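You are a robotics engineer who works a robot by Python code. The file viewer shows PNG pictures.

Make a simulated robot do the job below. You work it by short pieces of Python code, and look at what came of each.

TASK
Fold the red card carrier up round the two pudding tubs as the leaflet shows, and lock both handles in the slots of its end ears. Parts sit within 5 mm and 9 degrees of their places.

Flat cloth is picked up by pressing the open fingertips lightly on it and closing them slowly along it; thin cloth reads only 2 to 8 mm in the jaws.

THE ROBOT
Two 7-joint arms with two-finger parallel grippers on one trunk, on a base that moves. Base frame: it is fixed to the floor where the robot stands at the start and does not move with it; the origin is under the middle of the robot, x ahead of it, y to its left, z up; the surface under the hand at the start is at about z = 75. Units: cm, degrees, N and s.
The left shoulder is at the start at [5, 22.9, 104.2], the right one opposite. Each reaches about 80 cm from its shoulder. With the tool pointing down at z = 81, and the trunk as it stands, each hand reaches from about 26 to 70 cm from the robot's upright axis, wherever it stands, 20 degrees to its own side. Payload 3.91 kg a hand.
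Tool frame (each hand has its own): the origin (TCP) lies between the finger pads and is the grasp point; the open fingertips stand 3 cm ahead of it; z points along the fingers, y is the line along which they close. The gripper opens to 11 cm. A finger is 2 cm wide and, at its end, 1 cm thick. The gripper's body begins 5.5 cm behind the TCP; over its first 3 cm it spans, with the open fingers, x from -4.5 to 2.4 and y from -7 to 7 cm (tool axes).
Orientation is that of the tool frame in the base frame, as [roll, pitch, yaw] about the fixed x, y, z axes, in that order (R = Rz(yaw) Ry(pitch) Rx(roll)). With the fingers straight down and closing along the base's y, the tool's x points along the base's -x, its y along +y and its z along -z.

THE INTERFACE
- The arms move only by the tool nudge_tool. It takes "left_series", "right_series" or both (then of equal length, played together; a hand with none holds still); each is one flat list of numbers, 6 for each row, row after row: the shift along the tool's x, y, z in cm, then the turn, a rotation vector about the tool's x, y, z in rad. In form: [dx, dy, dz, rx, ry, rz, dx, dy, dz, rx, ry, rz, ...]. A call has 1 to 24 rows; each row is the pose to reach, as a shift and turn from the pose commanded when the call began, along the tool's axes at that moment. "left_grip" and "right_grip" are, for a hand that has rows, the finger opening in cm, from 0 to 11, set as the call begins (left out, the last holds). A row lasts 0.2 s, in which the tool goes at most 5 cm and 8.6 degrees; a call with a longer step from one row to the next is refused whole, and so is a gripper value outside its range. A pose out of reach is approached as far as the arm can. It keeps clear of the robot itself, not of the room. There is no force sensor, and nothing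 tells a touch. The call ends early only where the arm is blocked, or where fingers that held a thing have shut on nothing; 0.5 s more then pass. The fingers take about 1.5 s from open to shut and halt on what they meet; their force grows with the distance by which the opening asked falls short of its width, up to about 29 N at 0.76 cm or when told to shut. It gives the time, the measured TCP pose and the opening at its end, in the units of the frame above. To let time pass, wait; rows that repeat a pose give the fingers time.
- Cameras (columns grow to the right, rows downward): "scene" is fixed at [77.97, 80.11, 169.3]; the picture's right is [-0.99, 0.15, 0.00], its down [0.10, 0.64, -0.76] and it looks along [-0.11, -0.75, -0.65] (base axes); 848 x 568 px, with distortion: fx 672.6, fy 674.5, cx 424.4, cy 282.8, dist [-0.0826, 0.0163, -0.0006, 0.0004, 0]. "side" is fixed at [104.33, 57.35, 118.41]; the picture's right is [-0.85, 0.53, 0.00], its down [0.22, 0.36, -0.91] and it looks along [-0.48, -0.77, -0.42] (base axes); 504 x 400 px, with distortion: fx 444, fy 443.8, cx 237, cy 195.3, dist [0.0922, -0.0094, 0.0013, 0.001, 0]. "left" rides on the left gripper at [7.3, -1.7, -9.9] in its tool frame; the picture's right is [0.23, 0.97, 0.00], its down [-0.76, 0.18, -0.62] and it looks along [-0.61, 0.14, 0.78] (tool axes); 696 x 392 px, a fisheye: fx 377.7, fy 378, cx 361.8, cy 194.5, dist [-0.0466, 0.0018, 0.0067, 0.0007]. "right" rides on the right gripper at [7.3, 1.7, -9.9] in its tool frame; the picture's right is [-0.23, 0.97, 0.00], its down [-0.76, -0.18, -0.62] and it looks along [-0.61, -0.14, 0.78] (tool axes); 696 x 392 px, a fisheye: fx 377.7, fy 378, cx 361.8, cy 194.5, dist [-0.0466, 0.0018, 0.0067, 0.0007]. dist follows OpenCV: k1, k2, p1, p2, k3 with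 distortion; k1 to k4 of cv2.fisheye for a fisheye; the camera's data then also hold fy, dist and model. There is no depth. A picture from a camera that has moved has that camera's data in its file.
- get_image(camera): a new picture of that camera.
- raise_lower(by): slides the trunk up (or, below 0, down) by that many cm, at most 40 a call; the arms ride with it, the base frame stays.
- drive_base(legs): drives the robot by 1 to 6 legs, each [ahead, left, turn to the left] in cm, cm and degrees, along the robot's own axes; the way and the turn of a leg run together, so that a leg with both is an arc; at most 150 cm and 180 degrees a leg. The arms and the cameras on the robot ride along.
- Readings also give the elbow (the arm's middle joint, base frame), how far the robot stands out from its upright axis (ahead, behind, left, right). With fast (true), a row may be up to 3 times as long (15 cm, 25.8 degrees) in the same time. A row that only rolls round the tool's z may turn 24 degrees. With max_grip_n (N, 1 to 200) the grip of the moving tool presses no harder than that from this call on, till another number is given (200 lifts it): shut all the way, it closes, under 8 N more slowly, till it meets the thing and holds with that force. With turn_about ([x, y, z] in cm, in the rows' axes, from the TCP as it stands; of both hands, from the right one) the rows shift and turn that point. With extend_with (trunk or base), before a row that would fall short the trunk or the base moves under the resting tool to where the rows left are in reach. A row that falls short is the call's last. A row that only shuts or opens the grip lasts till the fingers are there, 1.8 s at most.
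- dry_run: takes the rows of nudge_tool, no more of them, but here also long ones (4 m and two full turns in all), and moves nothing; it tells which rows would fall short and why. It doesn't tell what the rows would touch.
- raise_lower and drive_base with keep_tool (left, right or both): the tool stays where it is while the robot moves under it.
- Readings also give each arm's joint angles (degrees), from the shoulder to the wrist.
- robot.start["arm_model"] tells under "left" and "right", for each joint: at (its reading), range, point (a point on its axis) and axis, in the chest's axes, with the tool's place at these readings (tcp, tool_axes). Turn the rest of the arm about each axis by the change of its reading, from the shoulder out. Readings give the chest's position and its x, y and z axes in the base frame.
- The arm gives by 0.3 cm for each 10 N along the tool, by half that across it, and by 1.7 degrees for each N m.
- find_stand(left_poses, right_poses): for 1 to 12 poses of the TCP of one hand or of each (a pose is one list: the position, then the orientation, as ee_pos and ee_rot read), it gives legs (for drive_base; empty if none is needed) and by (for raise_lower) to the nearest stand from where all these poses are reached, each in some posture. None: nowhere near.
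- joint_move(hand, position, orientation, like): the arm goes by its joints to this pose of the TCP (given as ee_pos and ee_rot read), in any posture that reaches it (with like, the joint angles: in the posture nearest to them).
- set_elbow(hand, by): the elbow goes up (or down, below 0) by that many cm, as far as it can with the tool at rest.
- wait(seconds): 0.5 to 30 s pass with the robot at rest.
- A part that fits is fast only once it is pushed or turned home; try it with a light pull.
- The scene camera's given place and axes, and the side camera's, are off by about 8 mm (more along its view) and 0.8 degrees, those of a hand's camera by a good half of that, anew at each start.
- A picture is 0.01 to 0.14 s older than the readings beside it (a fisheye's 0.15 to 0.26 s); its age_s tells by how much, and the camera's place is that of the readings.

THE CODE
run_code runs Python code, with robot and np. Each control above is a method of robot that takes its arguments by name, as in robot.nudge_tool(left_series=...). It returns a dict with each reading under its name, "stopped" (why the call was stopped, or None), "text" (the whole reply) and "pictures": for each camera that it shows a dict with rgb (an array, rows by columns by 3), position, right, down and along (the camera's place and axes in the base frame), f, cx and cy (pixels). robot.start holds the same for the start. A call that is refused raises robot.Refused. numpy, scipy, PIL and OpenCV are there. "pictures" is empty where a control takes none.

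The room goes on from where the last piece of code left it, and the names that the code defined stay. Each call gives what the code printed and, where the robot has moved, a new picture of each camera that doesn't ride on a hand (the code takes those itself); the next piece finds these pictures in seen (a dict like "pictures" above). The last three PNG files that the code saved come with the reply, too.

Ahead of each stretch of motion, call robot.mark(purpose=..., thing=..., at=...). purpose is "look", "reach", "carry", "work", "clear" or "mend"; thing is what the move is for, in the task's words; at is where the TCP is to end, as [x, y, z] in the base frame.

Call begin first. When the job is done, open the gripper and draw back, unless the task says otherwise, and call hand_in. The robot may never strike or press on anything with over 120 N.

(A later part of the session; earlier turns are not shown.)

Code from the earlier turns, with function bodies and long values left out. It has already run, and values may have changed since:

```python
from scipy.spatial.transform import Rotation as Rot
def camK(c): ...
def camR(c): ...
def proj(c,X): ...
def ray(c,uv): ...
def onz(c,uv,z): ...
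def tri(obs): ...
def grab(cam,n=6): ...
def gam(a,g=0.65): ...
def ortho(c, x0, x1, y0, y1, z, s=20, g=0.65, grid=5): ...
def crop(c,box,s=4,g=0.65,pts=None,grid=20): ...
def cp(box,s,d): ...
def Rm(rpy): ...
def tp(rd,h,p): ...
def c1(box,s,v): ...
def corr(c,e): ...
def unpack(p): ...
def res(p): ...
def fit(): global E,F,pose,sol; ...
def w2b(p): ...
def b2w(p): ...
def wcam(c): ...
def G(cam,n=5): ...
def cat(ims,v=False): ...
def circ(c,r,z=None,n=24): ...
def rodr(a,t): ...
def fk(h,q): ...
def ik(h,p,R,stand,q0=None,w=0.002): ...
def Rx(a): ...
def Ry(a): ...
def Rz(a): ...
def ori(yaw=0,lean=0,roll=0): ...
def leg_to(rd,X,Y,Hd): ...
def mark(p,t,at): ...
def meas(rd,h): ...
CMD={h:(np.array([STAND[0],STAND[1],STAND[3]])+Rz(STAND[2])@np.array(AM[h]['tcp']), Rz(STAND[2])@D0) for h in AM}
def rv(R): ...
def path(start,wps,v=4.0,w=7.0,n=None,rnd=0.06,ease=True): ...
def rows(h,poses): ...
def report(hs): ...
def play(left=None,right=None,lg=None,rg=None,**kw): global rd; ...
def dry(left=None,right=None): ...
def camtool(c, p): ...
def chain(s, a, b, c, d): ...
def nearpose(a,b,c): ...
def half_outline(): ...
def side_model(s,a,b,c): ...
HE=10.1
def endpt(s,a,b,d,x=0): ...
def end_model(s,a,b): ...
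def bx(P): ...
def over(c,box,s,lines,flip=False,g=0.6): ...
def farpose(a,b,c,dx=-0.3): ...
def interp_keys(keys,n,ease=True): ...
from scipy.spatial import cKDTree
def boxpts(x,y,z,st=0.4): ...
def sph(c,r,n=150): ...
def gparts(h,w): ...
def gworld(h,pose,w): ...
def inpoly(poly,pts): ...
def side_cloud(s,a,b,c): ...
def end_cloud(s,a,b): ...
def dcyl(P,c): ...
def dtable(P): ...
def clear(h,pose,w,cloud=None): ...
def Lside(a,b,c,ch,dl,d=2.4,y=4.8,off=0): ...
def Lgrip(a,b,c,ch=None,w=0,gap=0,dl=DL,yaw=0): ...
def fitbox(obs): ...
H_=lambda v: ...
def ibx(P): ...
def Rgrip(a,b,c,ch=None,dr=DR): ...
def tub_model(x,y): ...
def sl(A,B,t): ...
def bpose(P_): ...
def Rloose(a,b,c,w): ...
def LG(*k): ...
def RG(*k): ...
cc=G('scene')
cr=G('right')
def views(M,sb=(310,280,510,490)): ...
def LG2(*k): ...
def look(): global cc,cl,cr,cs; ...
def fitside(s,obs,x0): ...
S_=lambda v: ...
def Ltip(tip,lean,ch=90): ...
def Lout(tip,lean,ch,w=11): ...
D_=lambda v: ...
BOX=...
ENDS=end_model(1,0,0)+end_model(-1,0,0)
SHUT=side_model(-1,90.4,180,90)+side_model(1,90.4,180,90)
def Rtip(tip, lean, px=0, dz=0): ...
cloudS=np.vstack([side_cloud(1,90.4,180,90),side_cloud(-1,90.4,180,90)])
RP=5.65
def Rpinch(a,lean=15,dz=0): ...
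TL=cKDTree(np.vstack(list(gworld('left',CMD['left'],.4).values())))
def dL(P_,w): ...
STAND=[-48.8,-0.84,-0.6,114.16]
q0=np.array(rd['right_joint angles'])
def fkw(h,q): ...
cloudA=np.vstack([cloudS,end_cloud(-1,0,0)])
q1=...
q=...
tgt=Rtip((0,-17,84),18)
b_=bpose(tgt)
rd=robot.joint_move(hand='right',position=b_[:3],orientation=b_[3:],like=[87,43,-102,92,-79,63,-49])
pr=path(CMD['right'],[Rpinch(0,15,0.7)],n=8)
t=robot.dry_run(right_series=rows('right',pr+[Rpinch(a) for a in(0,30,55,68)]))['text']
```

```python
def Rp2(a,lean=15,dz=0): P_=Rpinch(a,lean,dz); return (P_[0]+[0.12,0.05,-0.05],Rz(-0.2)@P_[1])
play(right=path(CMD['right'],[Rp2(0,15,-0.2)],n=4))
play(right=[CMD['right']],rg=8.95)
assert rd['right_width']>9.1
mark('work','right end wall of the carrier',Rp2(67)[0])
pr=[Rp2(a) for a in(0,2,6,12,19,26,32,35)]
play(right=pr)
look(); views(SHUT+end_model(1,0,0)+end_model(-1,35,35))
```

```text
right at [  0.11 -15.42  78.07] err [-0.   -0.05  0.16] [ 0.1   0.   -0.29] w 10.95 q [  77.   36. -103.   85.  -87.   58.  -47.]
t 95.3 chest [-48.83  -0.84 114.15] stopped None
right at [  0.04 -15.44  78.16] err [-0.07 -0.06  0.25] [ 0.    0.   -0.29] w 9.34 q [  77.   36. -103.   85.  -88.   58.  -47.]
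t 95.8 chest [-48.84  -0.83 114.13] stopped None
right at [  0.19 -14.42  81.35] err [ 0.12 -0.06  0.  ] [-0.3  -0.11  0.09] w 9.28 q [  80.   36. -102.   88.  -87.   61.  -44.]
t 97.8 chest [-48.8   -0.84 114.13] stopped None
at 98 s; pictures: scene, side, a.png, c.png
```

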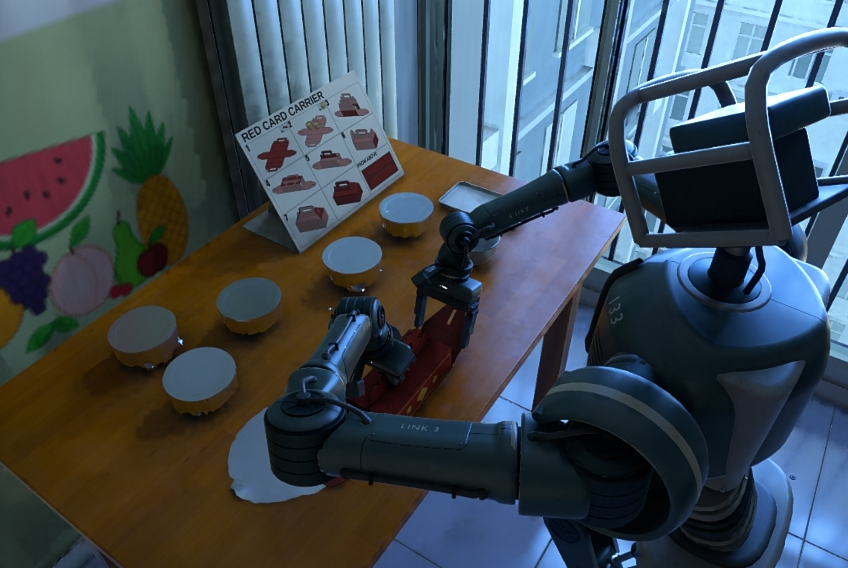

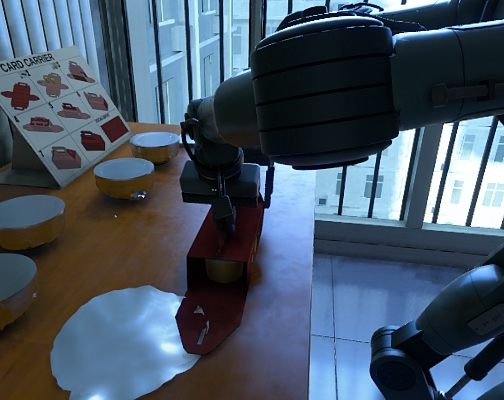

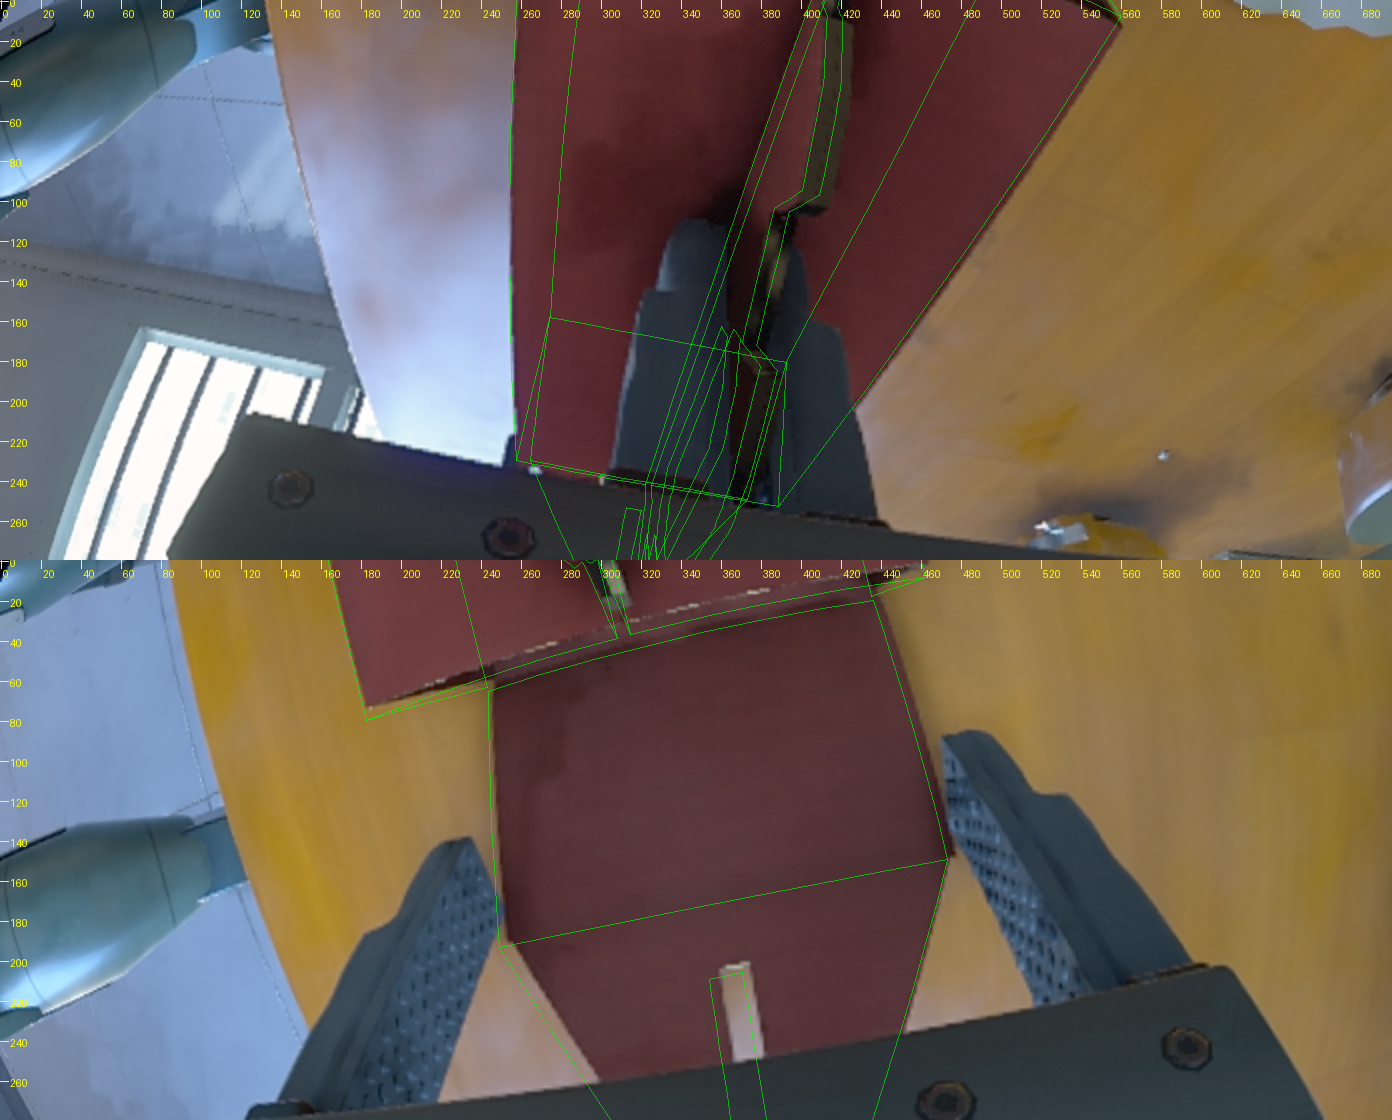

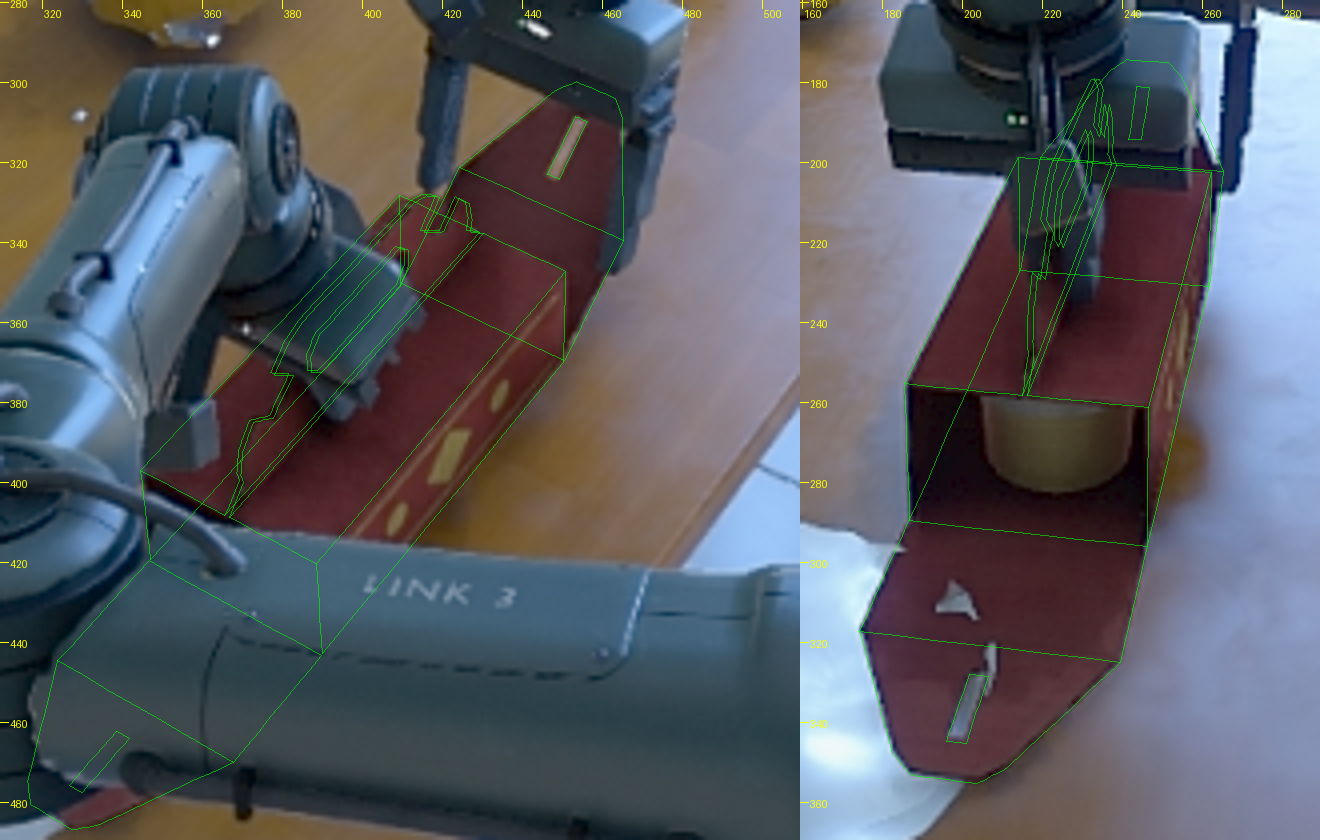

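```python
K=[(39,15),(46,15),(53,15),(60,16),(65,21),(69,28),(71,35),(72,39)]
pr=[Rp2(a,l) for a,l in K]
for P_,k in zip(pr[3:],K[3:]): print(clear('right',P_,9.3,cloudS),clear('right',P_,9.3,end_cloud(-1,k[0],k[0])).split('body')[-1])
t=robot.dry_run(right_series=rows('right',pr))['text']; print(t); assert 'every row' in t
play(right=pr)
cr0=G('right')
over(cr0,(130,0,530,280),3,SHUT+end_model(-1,72,72)).save('b.png')
play(right=[Rp2(a,l) for a,l in[(68,42),(59,46),(50,50),(45,52)]])
play(right=[CMD['right']],rg=10.5)
look(); views(SHUT+end_model(1,0,0)+end_model(-1,35,35))
```

```text
table f 4.8 body 12.0 cam 18.5 wr 16.5 | bowls 15.2 tubs 3.8 | card f+ 1.2 f- 1.2 body 5.8 cam 6.6 wrist 9.6  1.7 cam 10.5 wrist 5.5
table f 5.0 body 11.7 cam 19.0 wr 16.3 | bowls 15.1 tubs 3.5 | card f+ 0.8 f- 0.8 body 6.2 cam 7.5 wrist 10.1  1.5 cam 9.4 wrist 5.1
table f 5.2 body 11.0 cam 19.5 wr 15.7 | bowls 14.9 tubs 3.3 | card f+ 0.6 f- 0.5 body 6.8 cam 8.7 wrist 10.7  1.6 cam 8.4 wrist 5.1
table f 5.2 body 10.2 cam 19.6 wr 14.9 | bowls 14.5 tubs 3.4 | card f+ 0.5 f- 0.5 body 7.3 cam 9.8 wrist 11.2  1.8 cam 7.8 wrist 5.4
table f 5.2 body 9.6 cam 19.5 wr 14.2 | bowls 14.4 tubs 3.4 | card f+ 0.5 f- 0.5 body 7.6 cam 10.4 wrist 11.5  2.0 cam 7.5 wrist 5.6
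every row is in reach
right at [  0.01 -12.78  83.51] err [ 0.03 -0.08  0.31] [-0.1  -0.08  0.25] w 9.25 q [ 71.  43. -91.  86. -68.  53. -64.]
t 99.8 chest [-48.71  -0.89 114.04] stopped None
right at [  0.04 -15.57  81.57] err [-0.09 -0.04  0.11] [ 0.21 -0.11  0.25] w 9.25 q [ 60.  45. -82.  78. -53.  55. -86.]
t 101.0 chest [-48.74  -0.88 114.04] stopped None
right at [  0.11 -15.46  81.54] err [-0.02  0.07  0.08] [ 0.01 -0.12  0.15] w 10.51 q [ 60.  46. -82.  78. -53.  55. -85.]
t 101.5 chest [-48.71  -0.87 114.04] stopped None
at 102 s; pictures: scene, side, b.png, a.png, c.png
```

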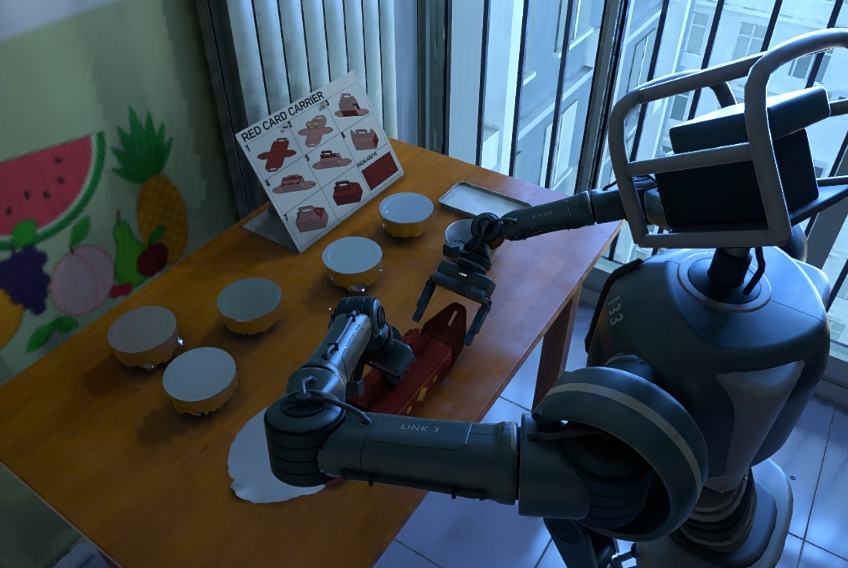

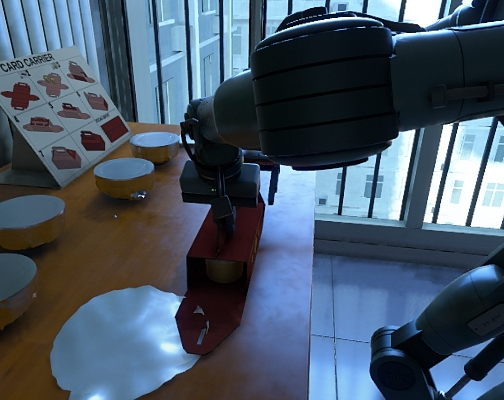

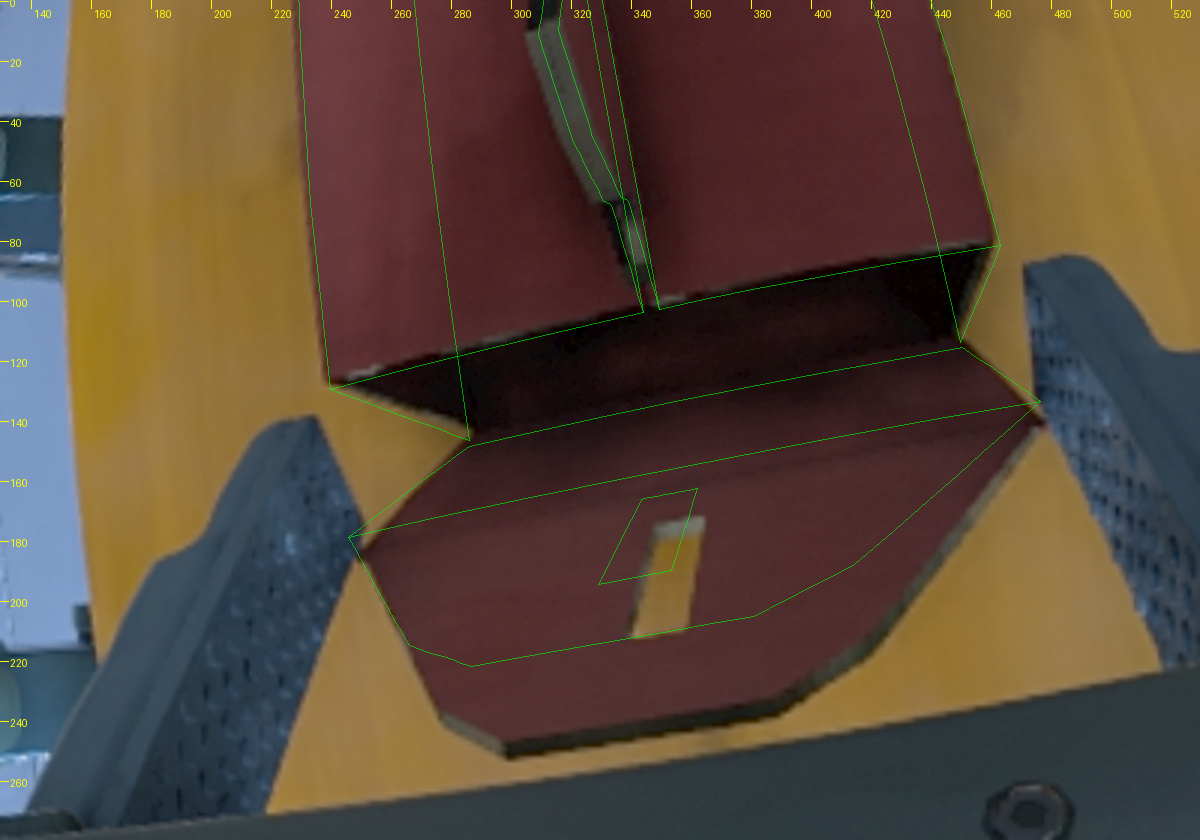

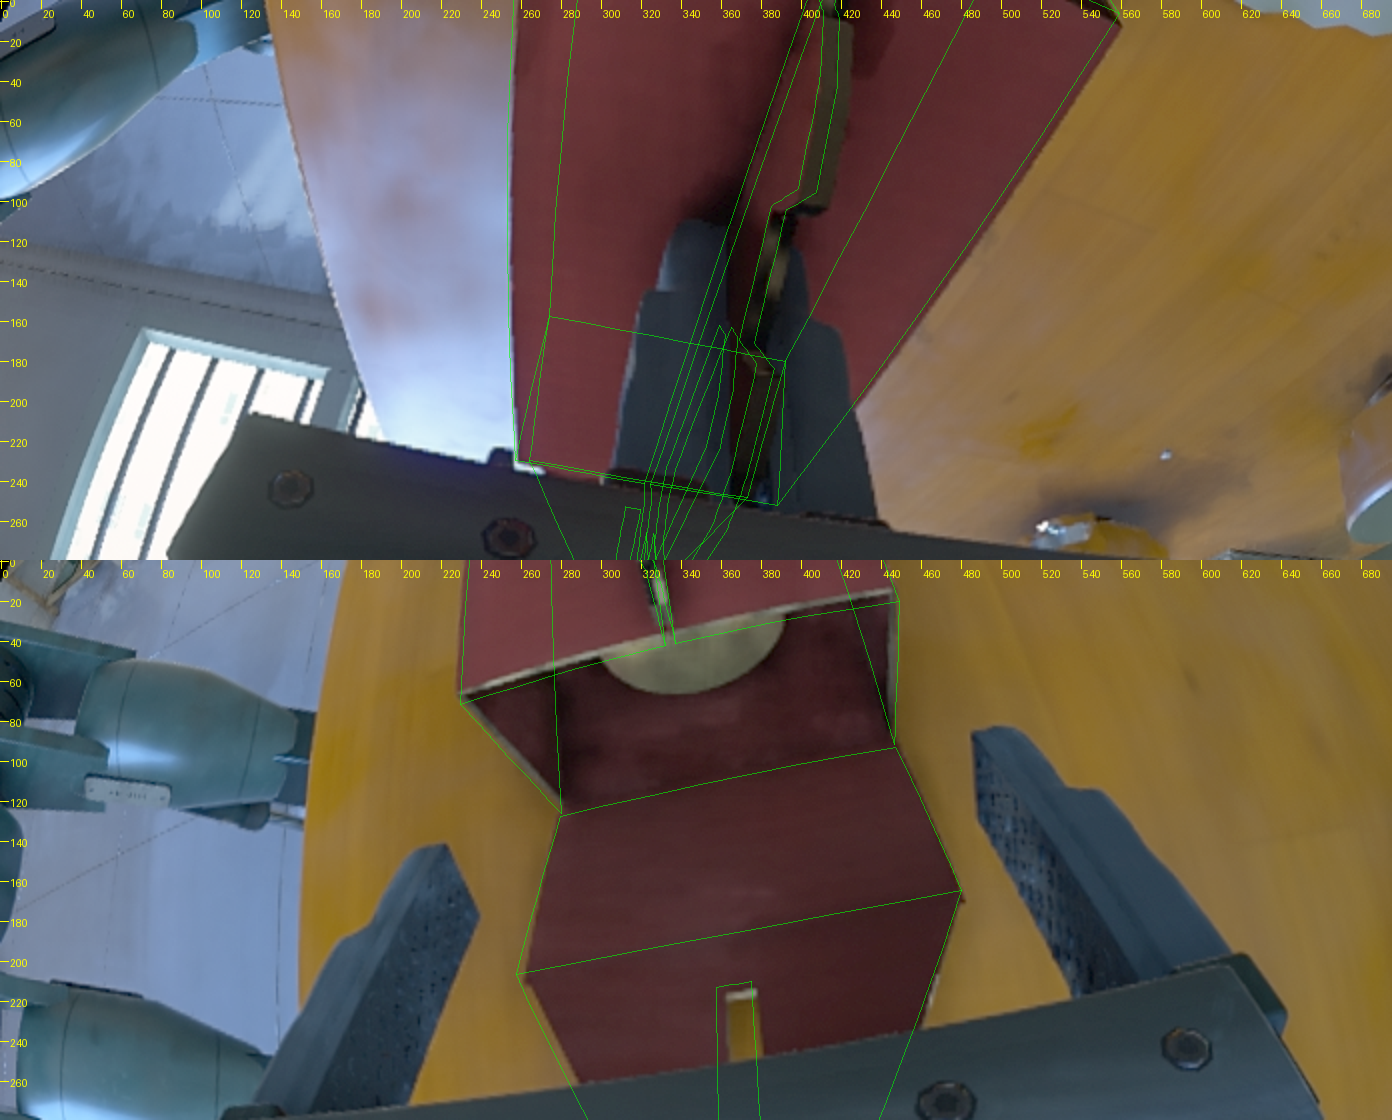

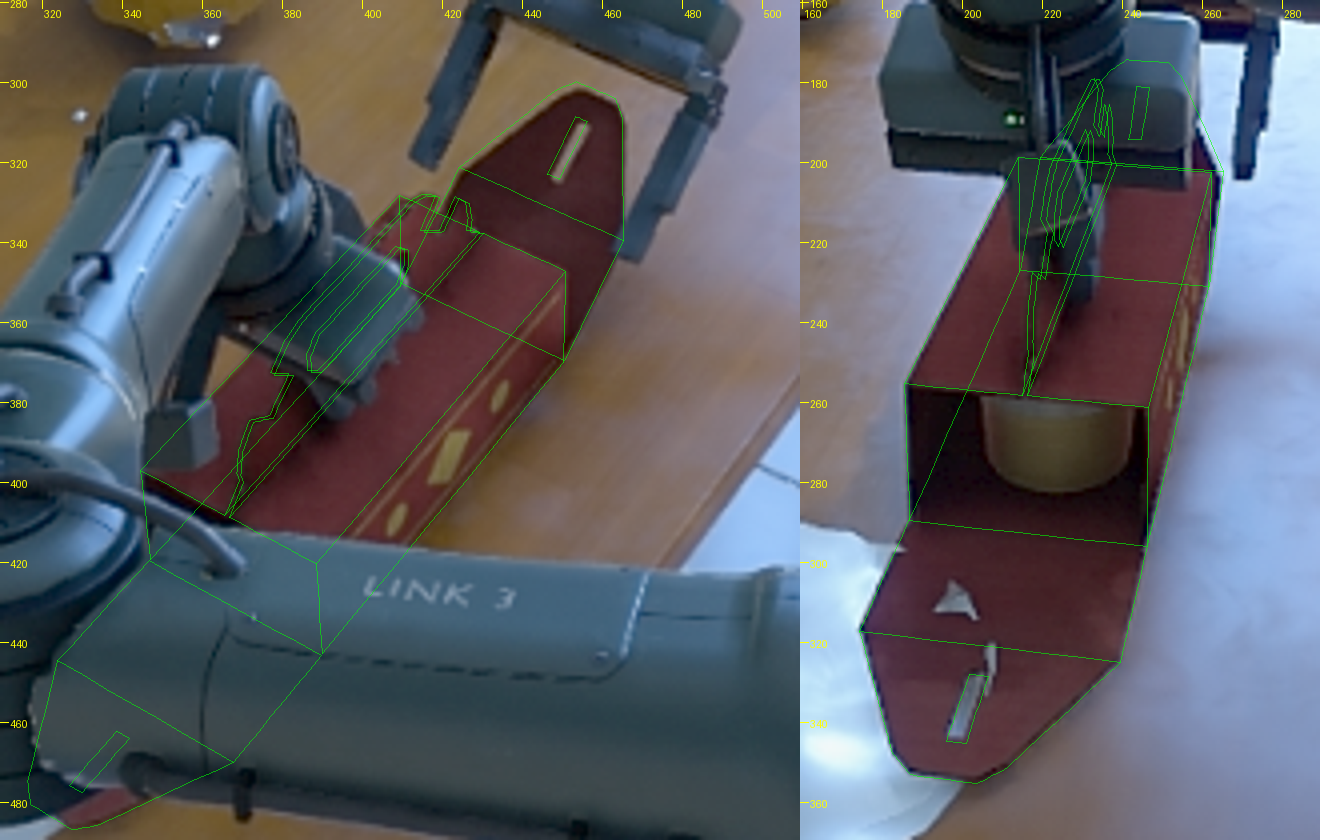

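```python
def Rpush(a,b,lean,gap=0,d=4.9,x=0.12):
    n=np.array([0,-np.sin(np.radians(b)),-np.cos(np.radians(b))])
    P_=Rtip(endpt(-1,a,b,d,x)+(gap+0.1)*n,lean,1.0); return (P_[0]+[0,0.05,-0.07],P_[1])
U0=Rpush(34,34,62,1.5); ce=end_cloud(-1,34,34)
pr=path(CMD['right'],[U0],n=4)
for P_ in pr: print(P_[0].round(1),clear('right',P_,10.5,ce))
for w in(8,5,1.3): print(w,clear('right',U0,w,ce))
pr2=[Rpush(34,34,62,g) for g in(1.4,1.25,1.05,0.8,0.4)]+[Rpush(*k) for k in interp_keys([(34,34,62),(55,63,62),(75,88,60),(89,105,55)],12)]
t=robot.dry_run(right_series=rows('right',pr+pr2+[Rpush(90,141,40)]))['text']; print(t); assert 'every row' in t
print(dL(pr2[-1],1.3),dL(Rpush(90,141,40),1.3),clear('right',Rpush(90,141,40),1.3,cloudS))
mark('reach','right ear of the carrier',U0[0]); play(right=pr)
mark('work','right end wall and ear',Rpush(90,141,40)[0]); play(right=pr2,rg=1.3)
look(); M=SHUT+end_model(1,0,0)+end_model(-1,89,105); views(M)
crop(cr,(230,0,470,200),6,g=0.6,grid=10).save('b.png')
```

```text
[  0.2 -17.1  81.3] table f 3.7 body 5.9 cam 17.0 wr 9.7 | bowls 6.8 tubs 6.8 | card f+ 0.8 f- 0.6 body 2.5 cam 9.9 wrist 6.1
[  0.3 -19.8  80.9] table f 3.5 body 5.0 cam 16.3 wr 8.7 | bowls 4.7 tubs 9.3 | card f+ 1.7 f- 1.5 body 4.6 cam 10.2 wrist 8.2
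[  0.4 -22.1  80.6] table f 3.3 body 4.4 cam 15.8 wr 7.8 | bowls 3.2 tubs 11.3 | card f+ 2.7 f- 2.5 body 6.4 cam 11.0 wrist 10.2
[  0.5 -23.   80.5] table f 3.2 body 4.1 cam 15.6 wr 7.4 | bowls 2.4 tubs 12.2 | card f+ 3.3 f- 3.1 body 7.3 cam 11.5 wrist 11.1
8 table f 3.2 body 4.1 cam 15.6 wr 7.4 | bowls 2.4 tubs 11.8 | card f+ 2.4 f- 2.2 body 7.3 cam 11.5 wrist 11.1
5 table f 3.2 body 4.1 cam 15.6 wr 7.4 | bowls 2.4 tubs 11.5 | card f+ 1.7 f- 1.6 body 7.3 cam 11.5 wrist 11.1
1.3 table f 3.2 body 4.1 cam 15.6 wr 7.4 | bowls 2.4 tubs 11.3 | card f+ 1.6 f- 1.6 body 7.3 cam 11.5 wrist 11.1
every row is in reach
L 11.0 L 8.2 table f 8.3 body 12.5 cam 22.5 wr 17.1 | bowls 16.4 tubs 3.0 | card f+ 0.7 f- 0.4 body 7.0 cam 11.0 wrist 10.6
right at [  0.72 -23.    80.4 ] err [ 0.22  0.03 -0.12] [-0.11  0.14 -0.12] w 10.51 q [  53.   47.  -74.   63.  -41.   69. -104.]
t 103.4 chest [-48.71  -0.87 114.04] stopped None
right at [  0.06 -11.89  87.06] err [ 0.14 -0.25  0.  ] [0.2  0.01 0.01] w 1.25 q [ 64.  45. -82.  85. -52.  54. -78.]
t 107.3 chest [-48.71  -0.88 114.05] stopped None
at 107 s; pictures: scene, side, a.png, c.png, b.png
```

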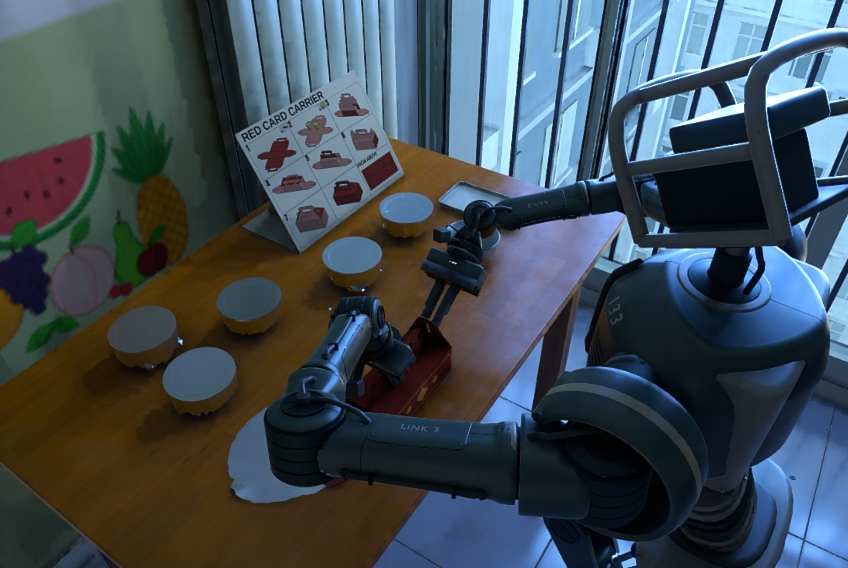

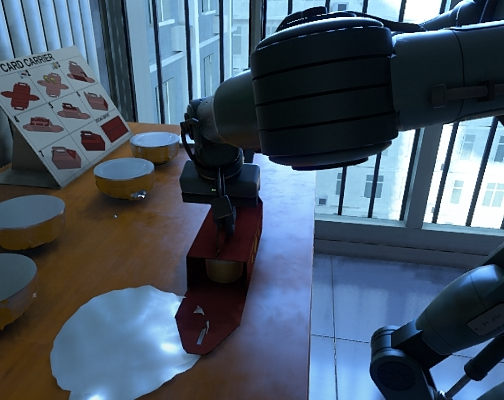

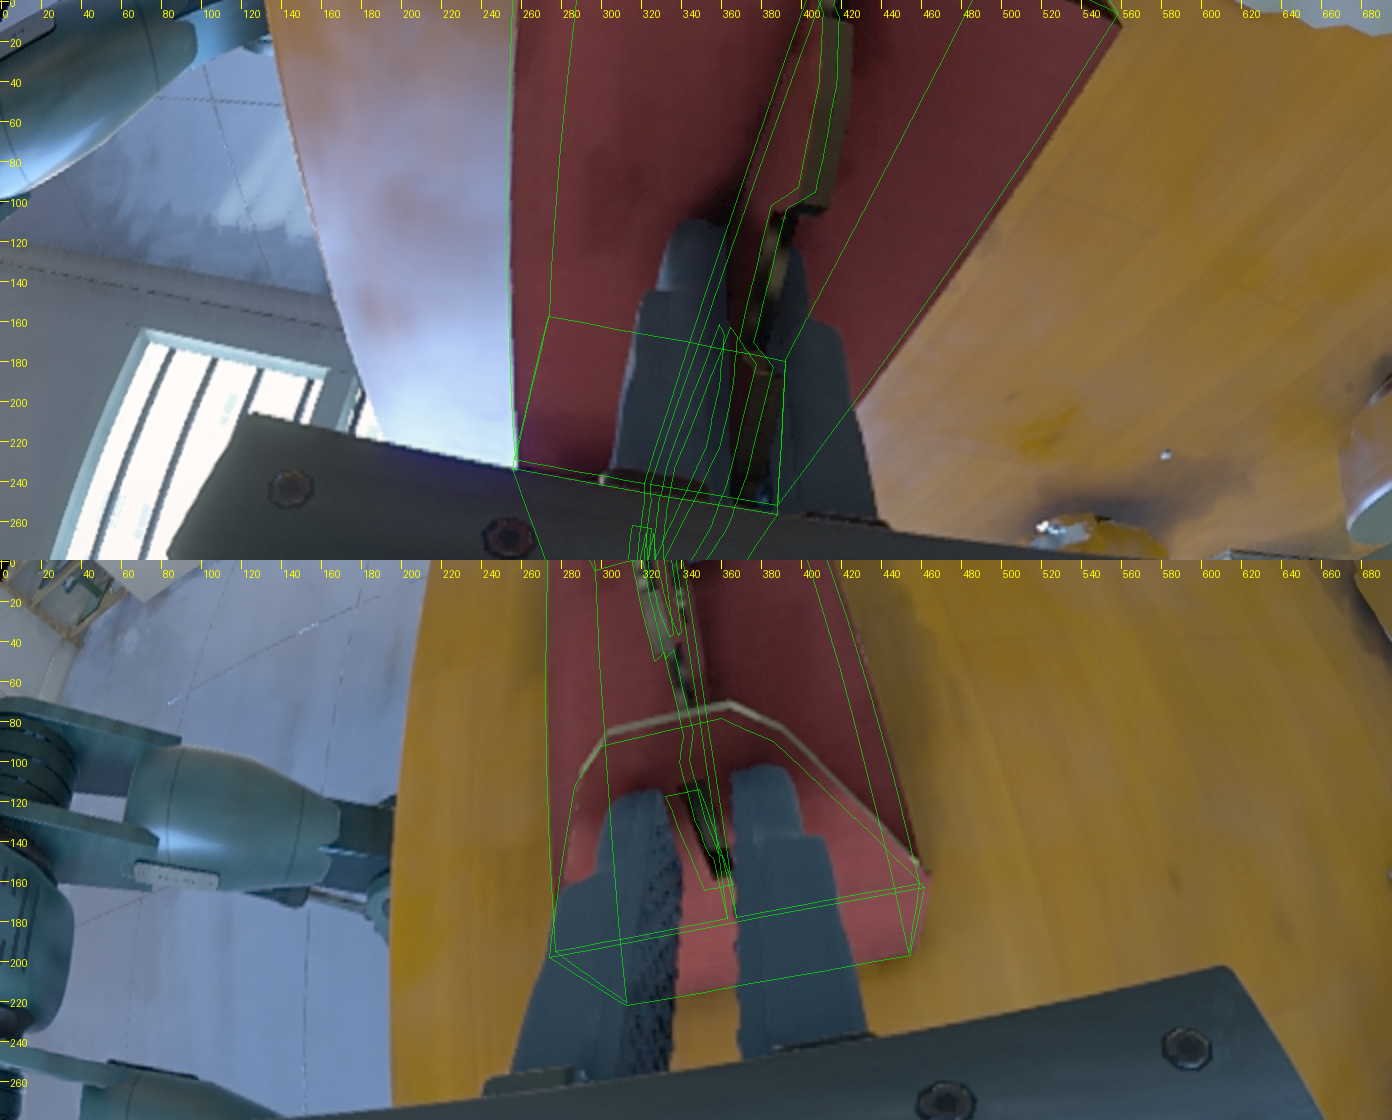

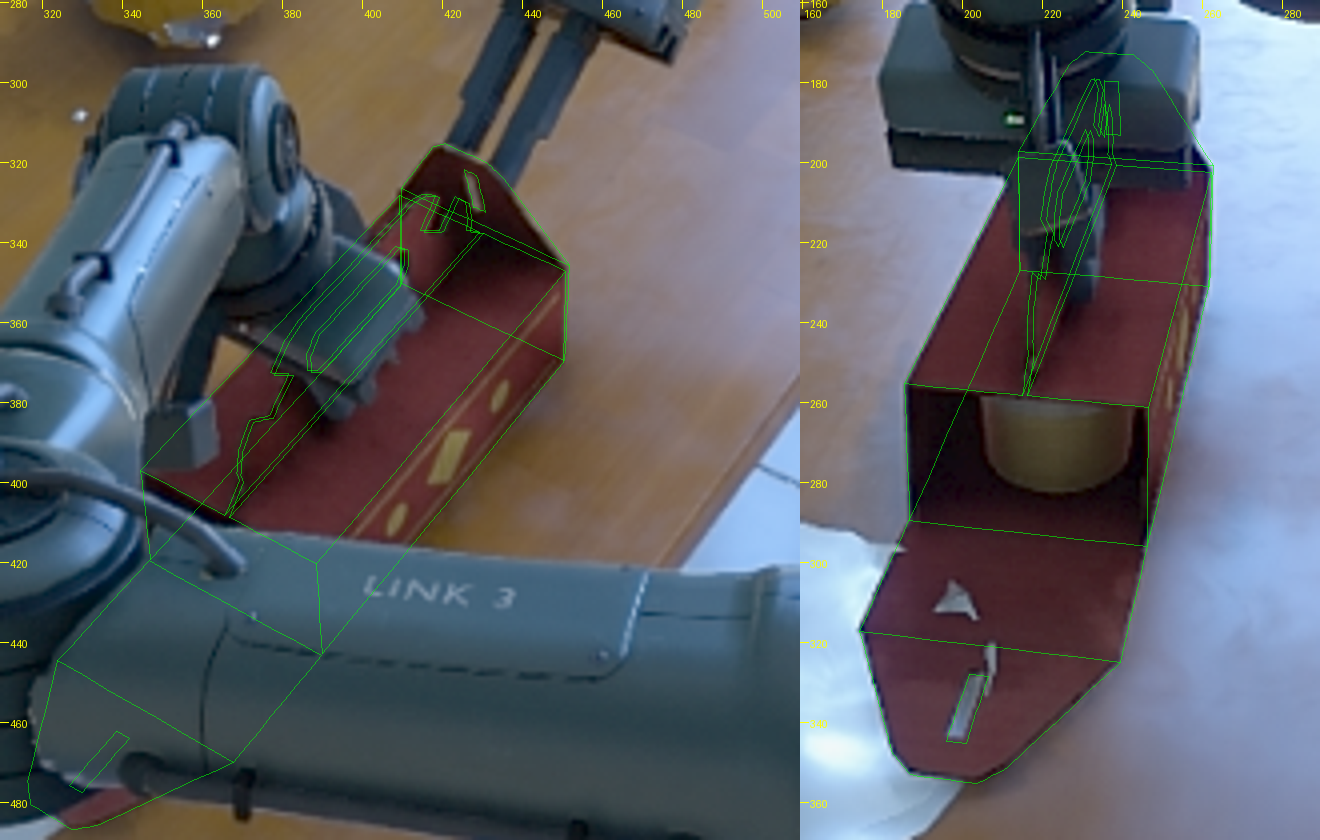

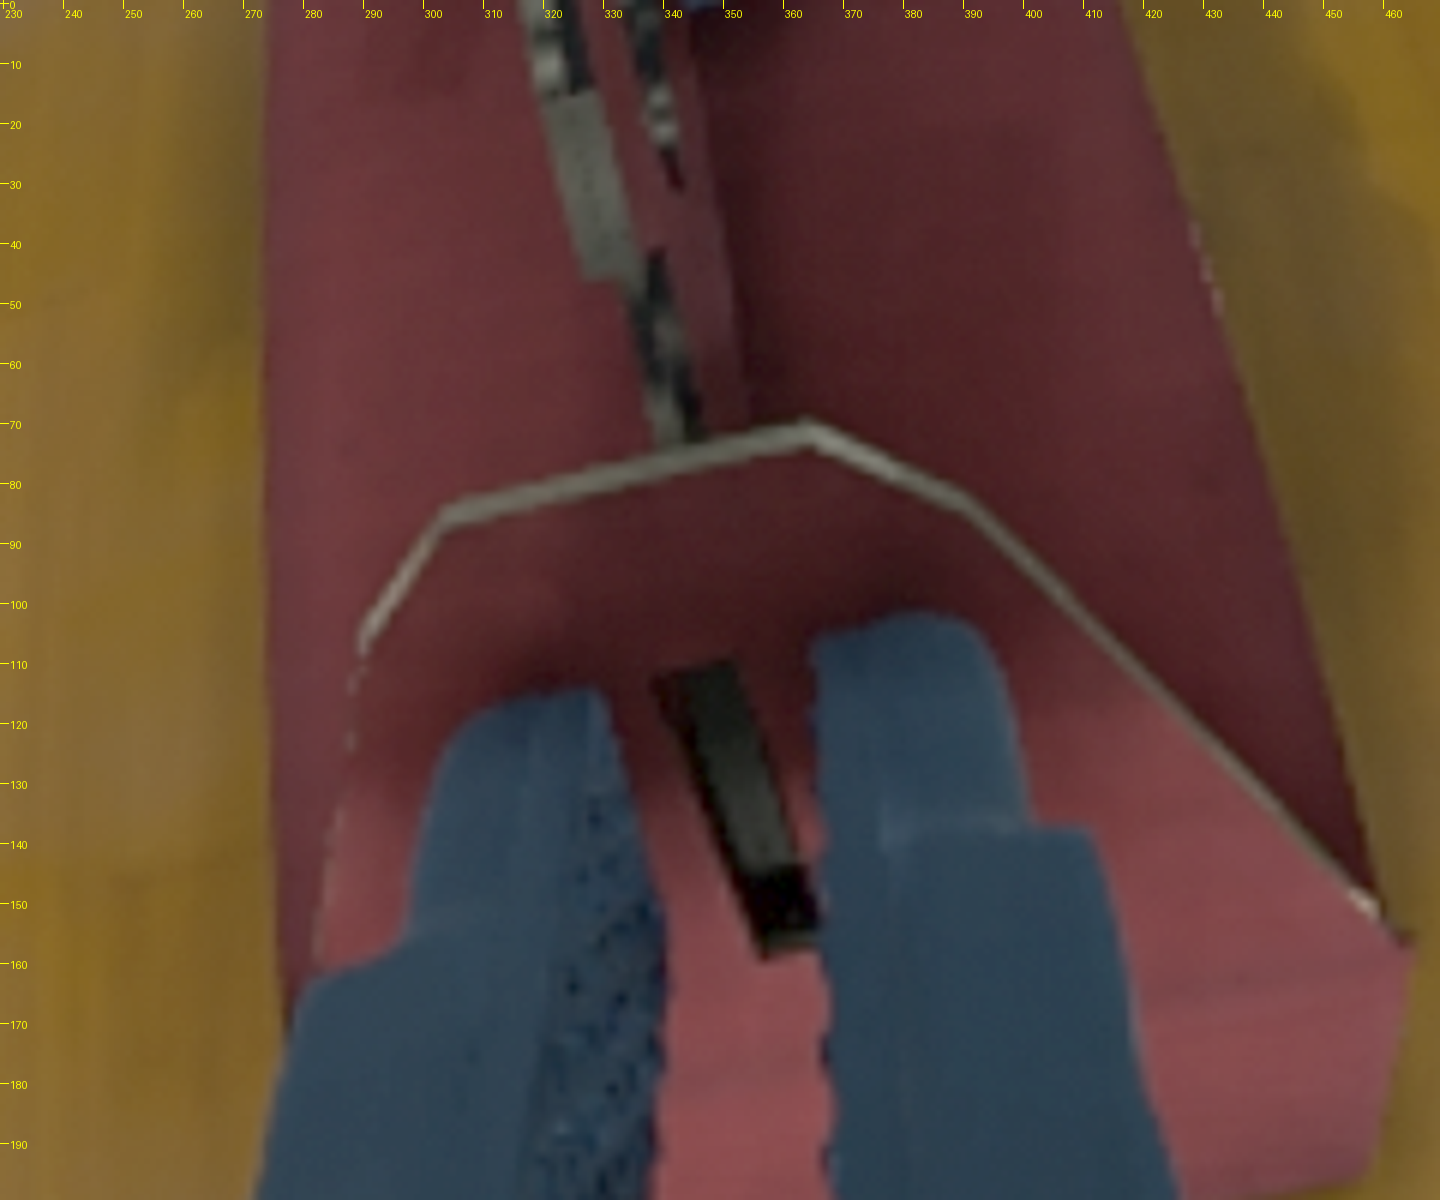

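```python
def xat(c,uv,P):
    # box-frame point on the ray nearest (in y,z) to P
    o=ibx(c['position']); v=ray(c,uv)[0]@Rz(BOX[2]); t=((np.asarray(P)[1:]-o[1:])@v[1:])/(v[1:]@v[1:]); return (o+t*v-[0,P[1],P[2]]).round(2)
B_=lambda v:c1((230,0),6,v); ZH=81.22
print('slot outer',xat(cr,B_((650,673)),endpt(-1,90,105,4.6)),xat(cr,B_((737,658)),endpt(-1,90,105,4.6)))
print('slot inner',xat(cr,B_((760,962)),endpt(-1,90,105,1.45)))
print('ear tip',xat(cr,B_((443,517)),endpt(-1,90,105,6.2)),xat(cr,B_((812,432)),endpt(-1,90,105,6.2)))
print('n4',xat(cr,B_((583,281)),(0,-6.29,ZH+5.44)),xat(cr,B_((643,272)),(0,-6.29,ZH+5.44)))
print('top',xat(cr,B_((538,100)),(0,-5.2,ZH+6.4)),xat(cr,B_((598,90)),(0,-5.2,ZH+6.4)))
print('horn',xat(cr,B_((752,870)),(0,-9.0,ZH+1.7)),xat(cr,B_((803,862)),(0,-9.0,ZH+1.7)),xat(cr,B_((722,790)),(0,-8.75,ZH+3.0)))
print('fingers',xat(cr,B_((598,688)),endpt(-1,90,105,4.9)),xat(cr,B_((810,638)),endpt(-1,90,105,4.9)))
print('L',ibx(meas(rd,'left')[0]))
```

```text
slot outer [-0.09  0.07  0.04] [0.48 0.05 0.03]
slot inner [-0.09  0.07  0.03]
ear tip [-0.92  0.11  0.08] [1.31 0.11 0.08]
n4 [-0.08  0.13  0.11] [0.33 0.1  0.09]
top [-0.08  0.01  0.01] [ 0.32 -0.01 -0.01]
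horn [-0.05  0.07  0.03] [0.34 0.05 0.03] [-0.   -0.1  -0.05]
fingers [-0.4  -0.13 -0.08] [ 0.97 -0.11 -0.06]
L [ 0.12  3.27 84.47]
at 107 s; pictures: none, as the robot has not moved
```

```python
p,R=CMD['left']; pl=[(p+[0.06,0,-0.1],R)]
pr=[Rpush(90,b,l,x=0.04) for b,l in[(106,54),(110,52),(115,50),(120,48),(125,46),(129,44),(131,43)]]
play(left=pl,right=pr)
look(); M=SHUT+end_model(1,0,0)+end_model(-1,90,131)
cat([crop(cr,(250,20,470,220),4,g=0.6),crop(cc,(395,305,465,375),8,g=0.55)]).save('b.png')
cat([over(cr,(250,20,470,220),4,M),over(cc,(395,305,465,375),8,M)]).save('a.png')
```

```text
left at [-1.    3.68 84.49] err [-0.15  0.02  0.42] [-0.2  -0.01 -0.29] w 0.39 q [  86.   29. -106.   91.   95.  -54.  -27.]
right at [-0.3  -9.25 86.7 ] err [-0.04  0.07  0.02] [-0.09 -0.15 -0.13] w 1.26 q [ 73.  41. -90.  89. -66.  52. -61.]
t 109.1 chest [-48.73  -0.87 114.05] stopped None
at 109 s; pictures: scene, side, b.png, a.png
```

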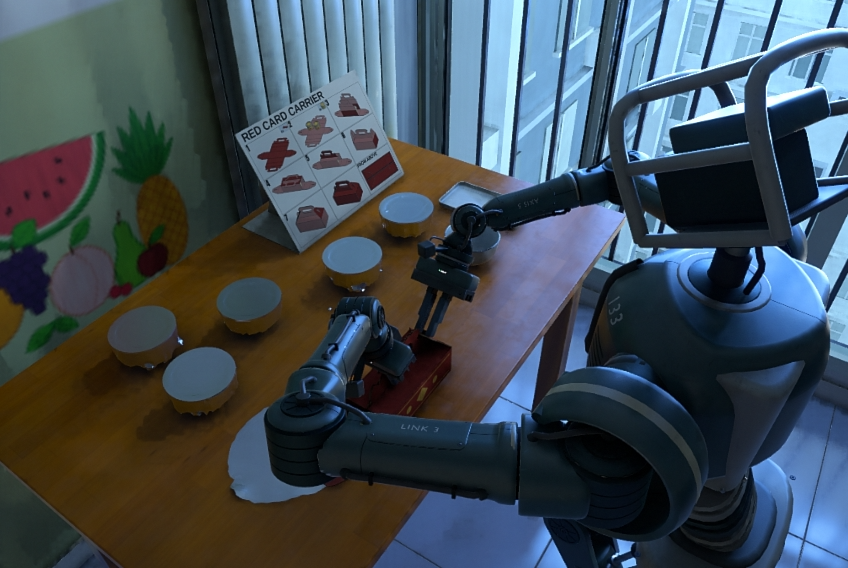

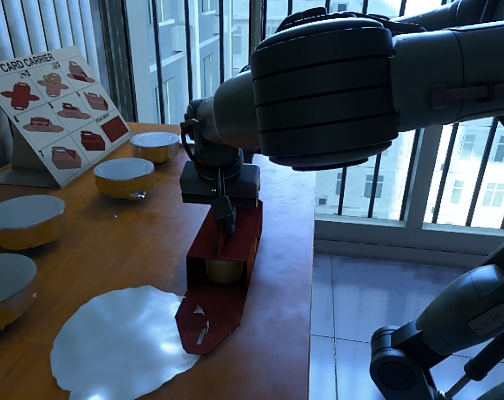

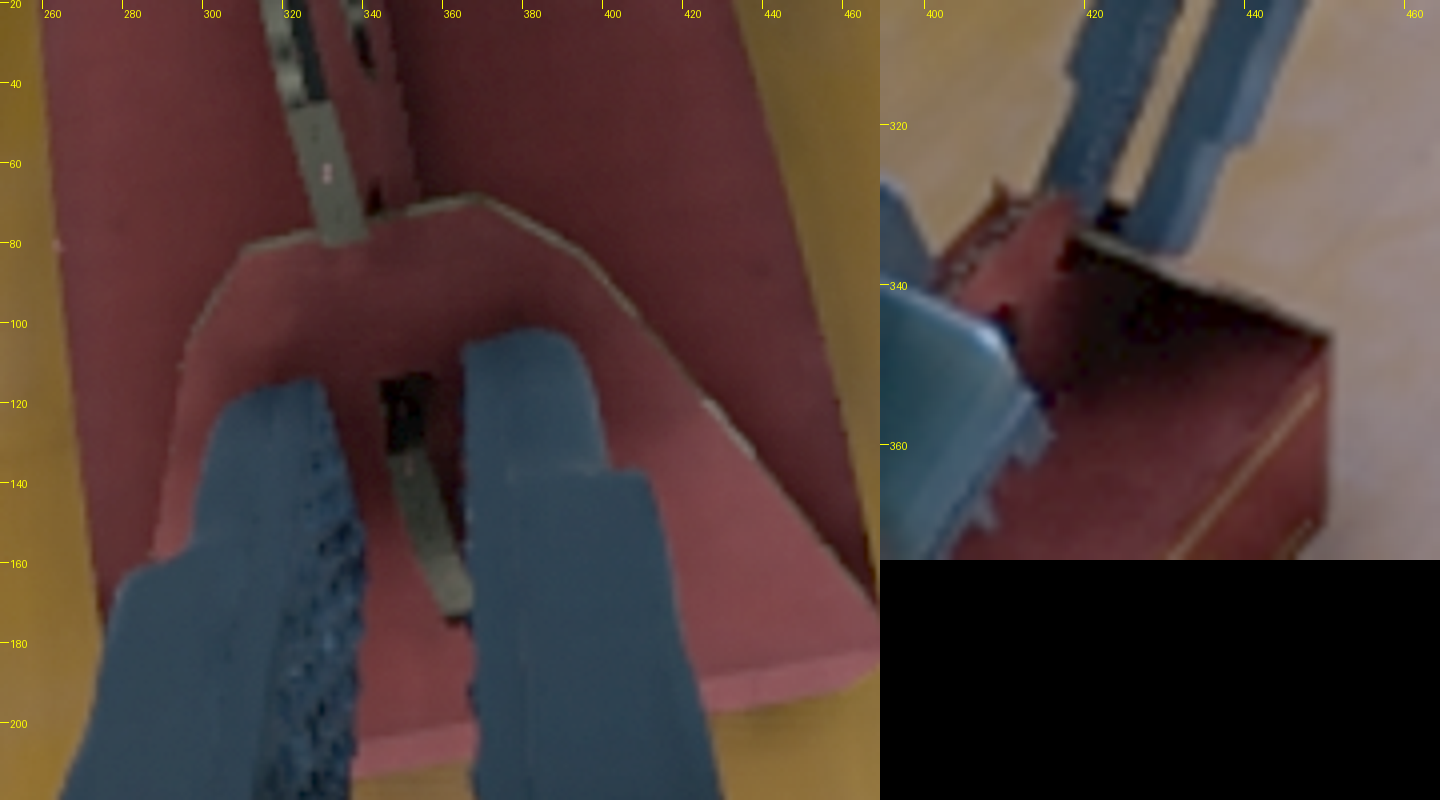

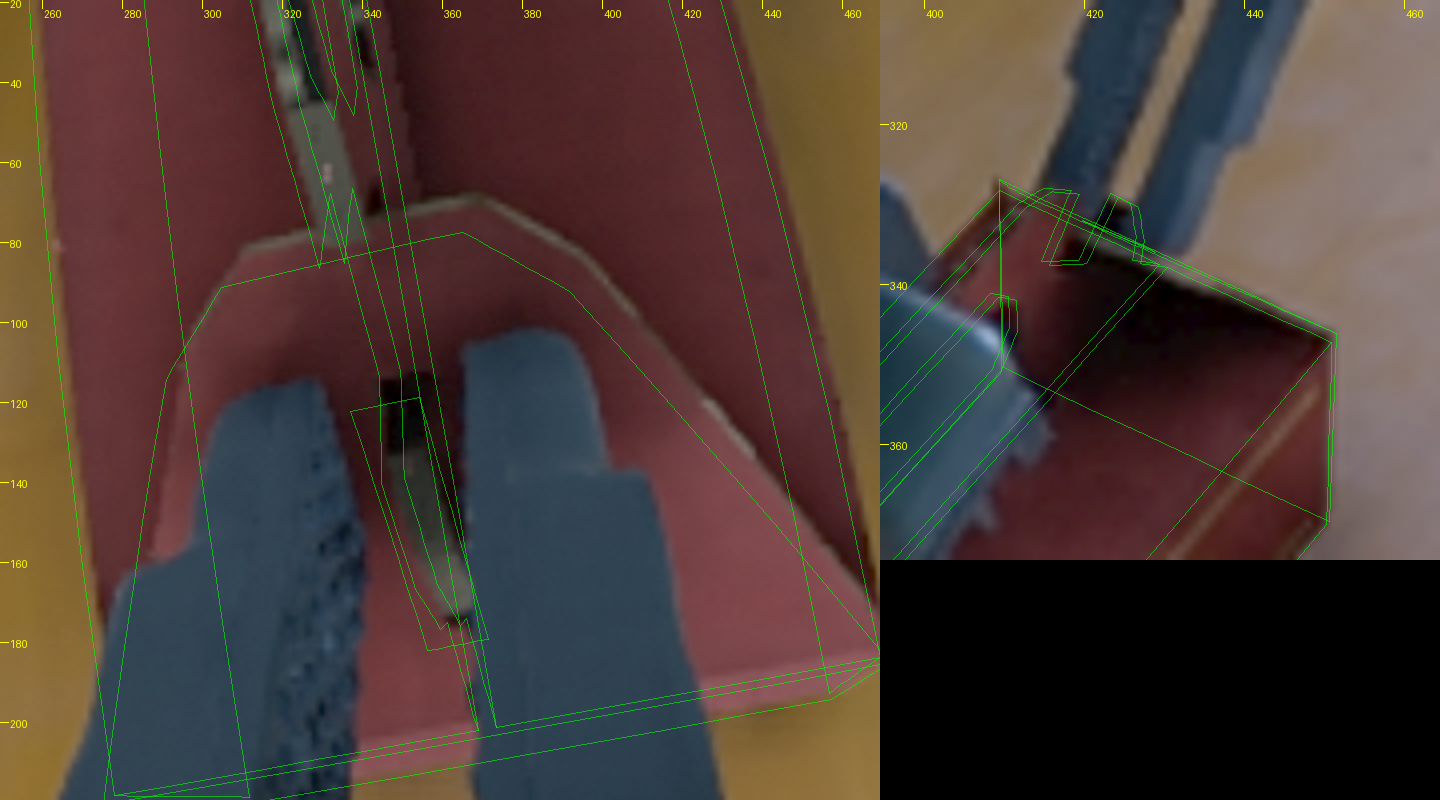

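```python
pr=[Rpush(90,b,l,x=0.04) for b,l in[(134,42),(138,41),(141,40),(142.5,40)]]
play(right=pr); report(['left'])
look(); M=SHUT+end_model(1,0,0)+end_model(-1,90,141)
i1=cat([crop(cr,(250,20,470,220),3,g=0.6),crop(cc,(395,305,465,375),8,g=0.55)])
p,R=CMD['right']
play(right=[(p-k*R[:,2],R) for k in(0.2,0.55,0.85,1.0)])
look()
cat([i1,cat([crop(cr,(250,20,470,220),3,g=0.6),crop(cc,(395,305,465,375),8,g=0.55)])],True).save('b.png')
cat([over(cr,(250,20,470,220),4,M),over(cc,(395,305,465,375),8,M)]).save('a.png')
```

```text
right at [-0.22 -8.84 86.43] err [ 0.09 -0.29  0.31] [ 0.2  -0.07 -0.05] w 1.27 q [ 75.  40. -92.  89. -68.  51. -58.]
t 110.3 chest [-48.76  -0.91 114.06] stopped None
left at [-0.99  3.69 84.49] err [-0.14  0.03  0.42] [-0.2  -0.01 -0.29] w 0.39 q [  86.   29. -106.   91.   95.  -54.  -27.]
t 110.3 chest [-48.76  -0.91 114.06] stopped None
right at [-0.27 -9.21 86.85] err [ 0.01 -0.03 -0.03] [ 0.2  -0.07 -0.05] w 1.27 q [ 75.  40. -92.  90. -67.  52. -58.]
t 111.5 chest [-48.71  -0.87 114.06] stopped None
at 111 s; pictures: scene, side, b.png, a.png
```

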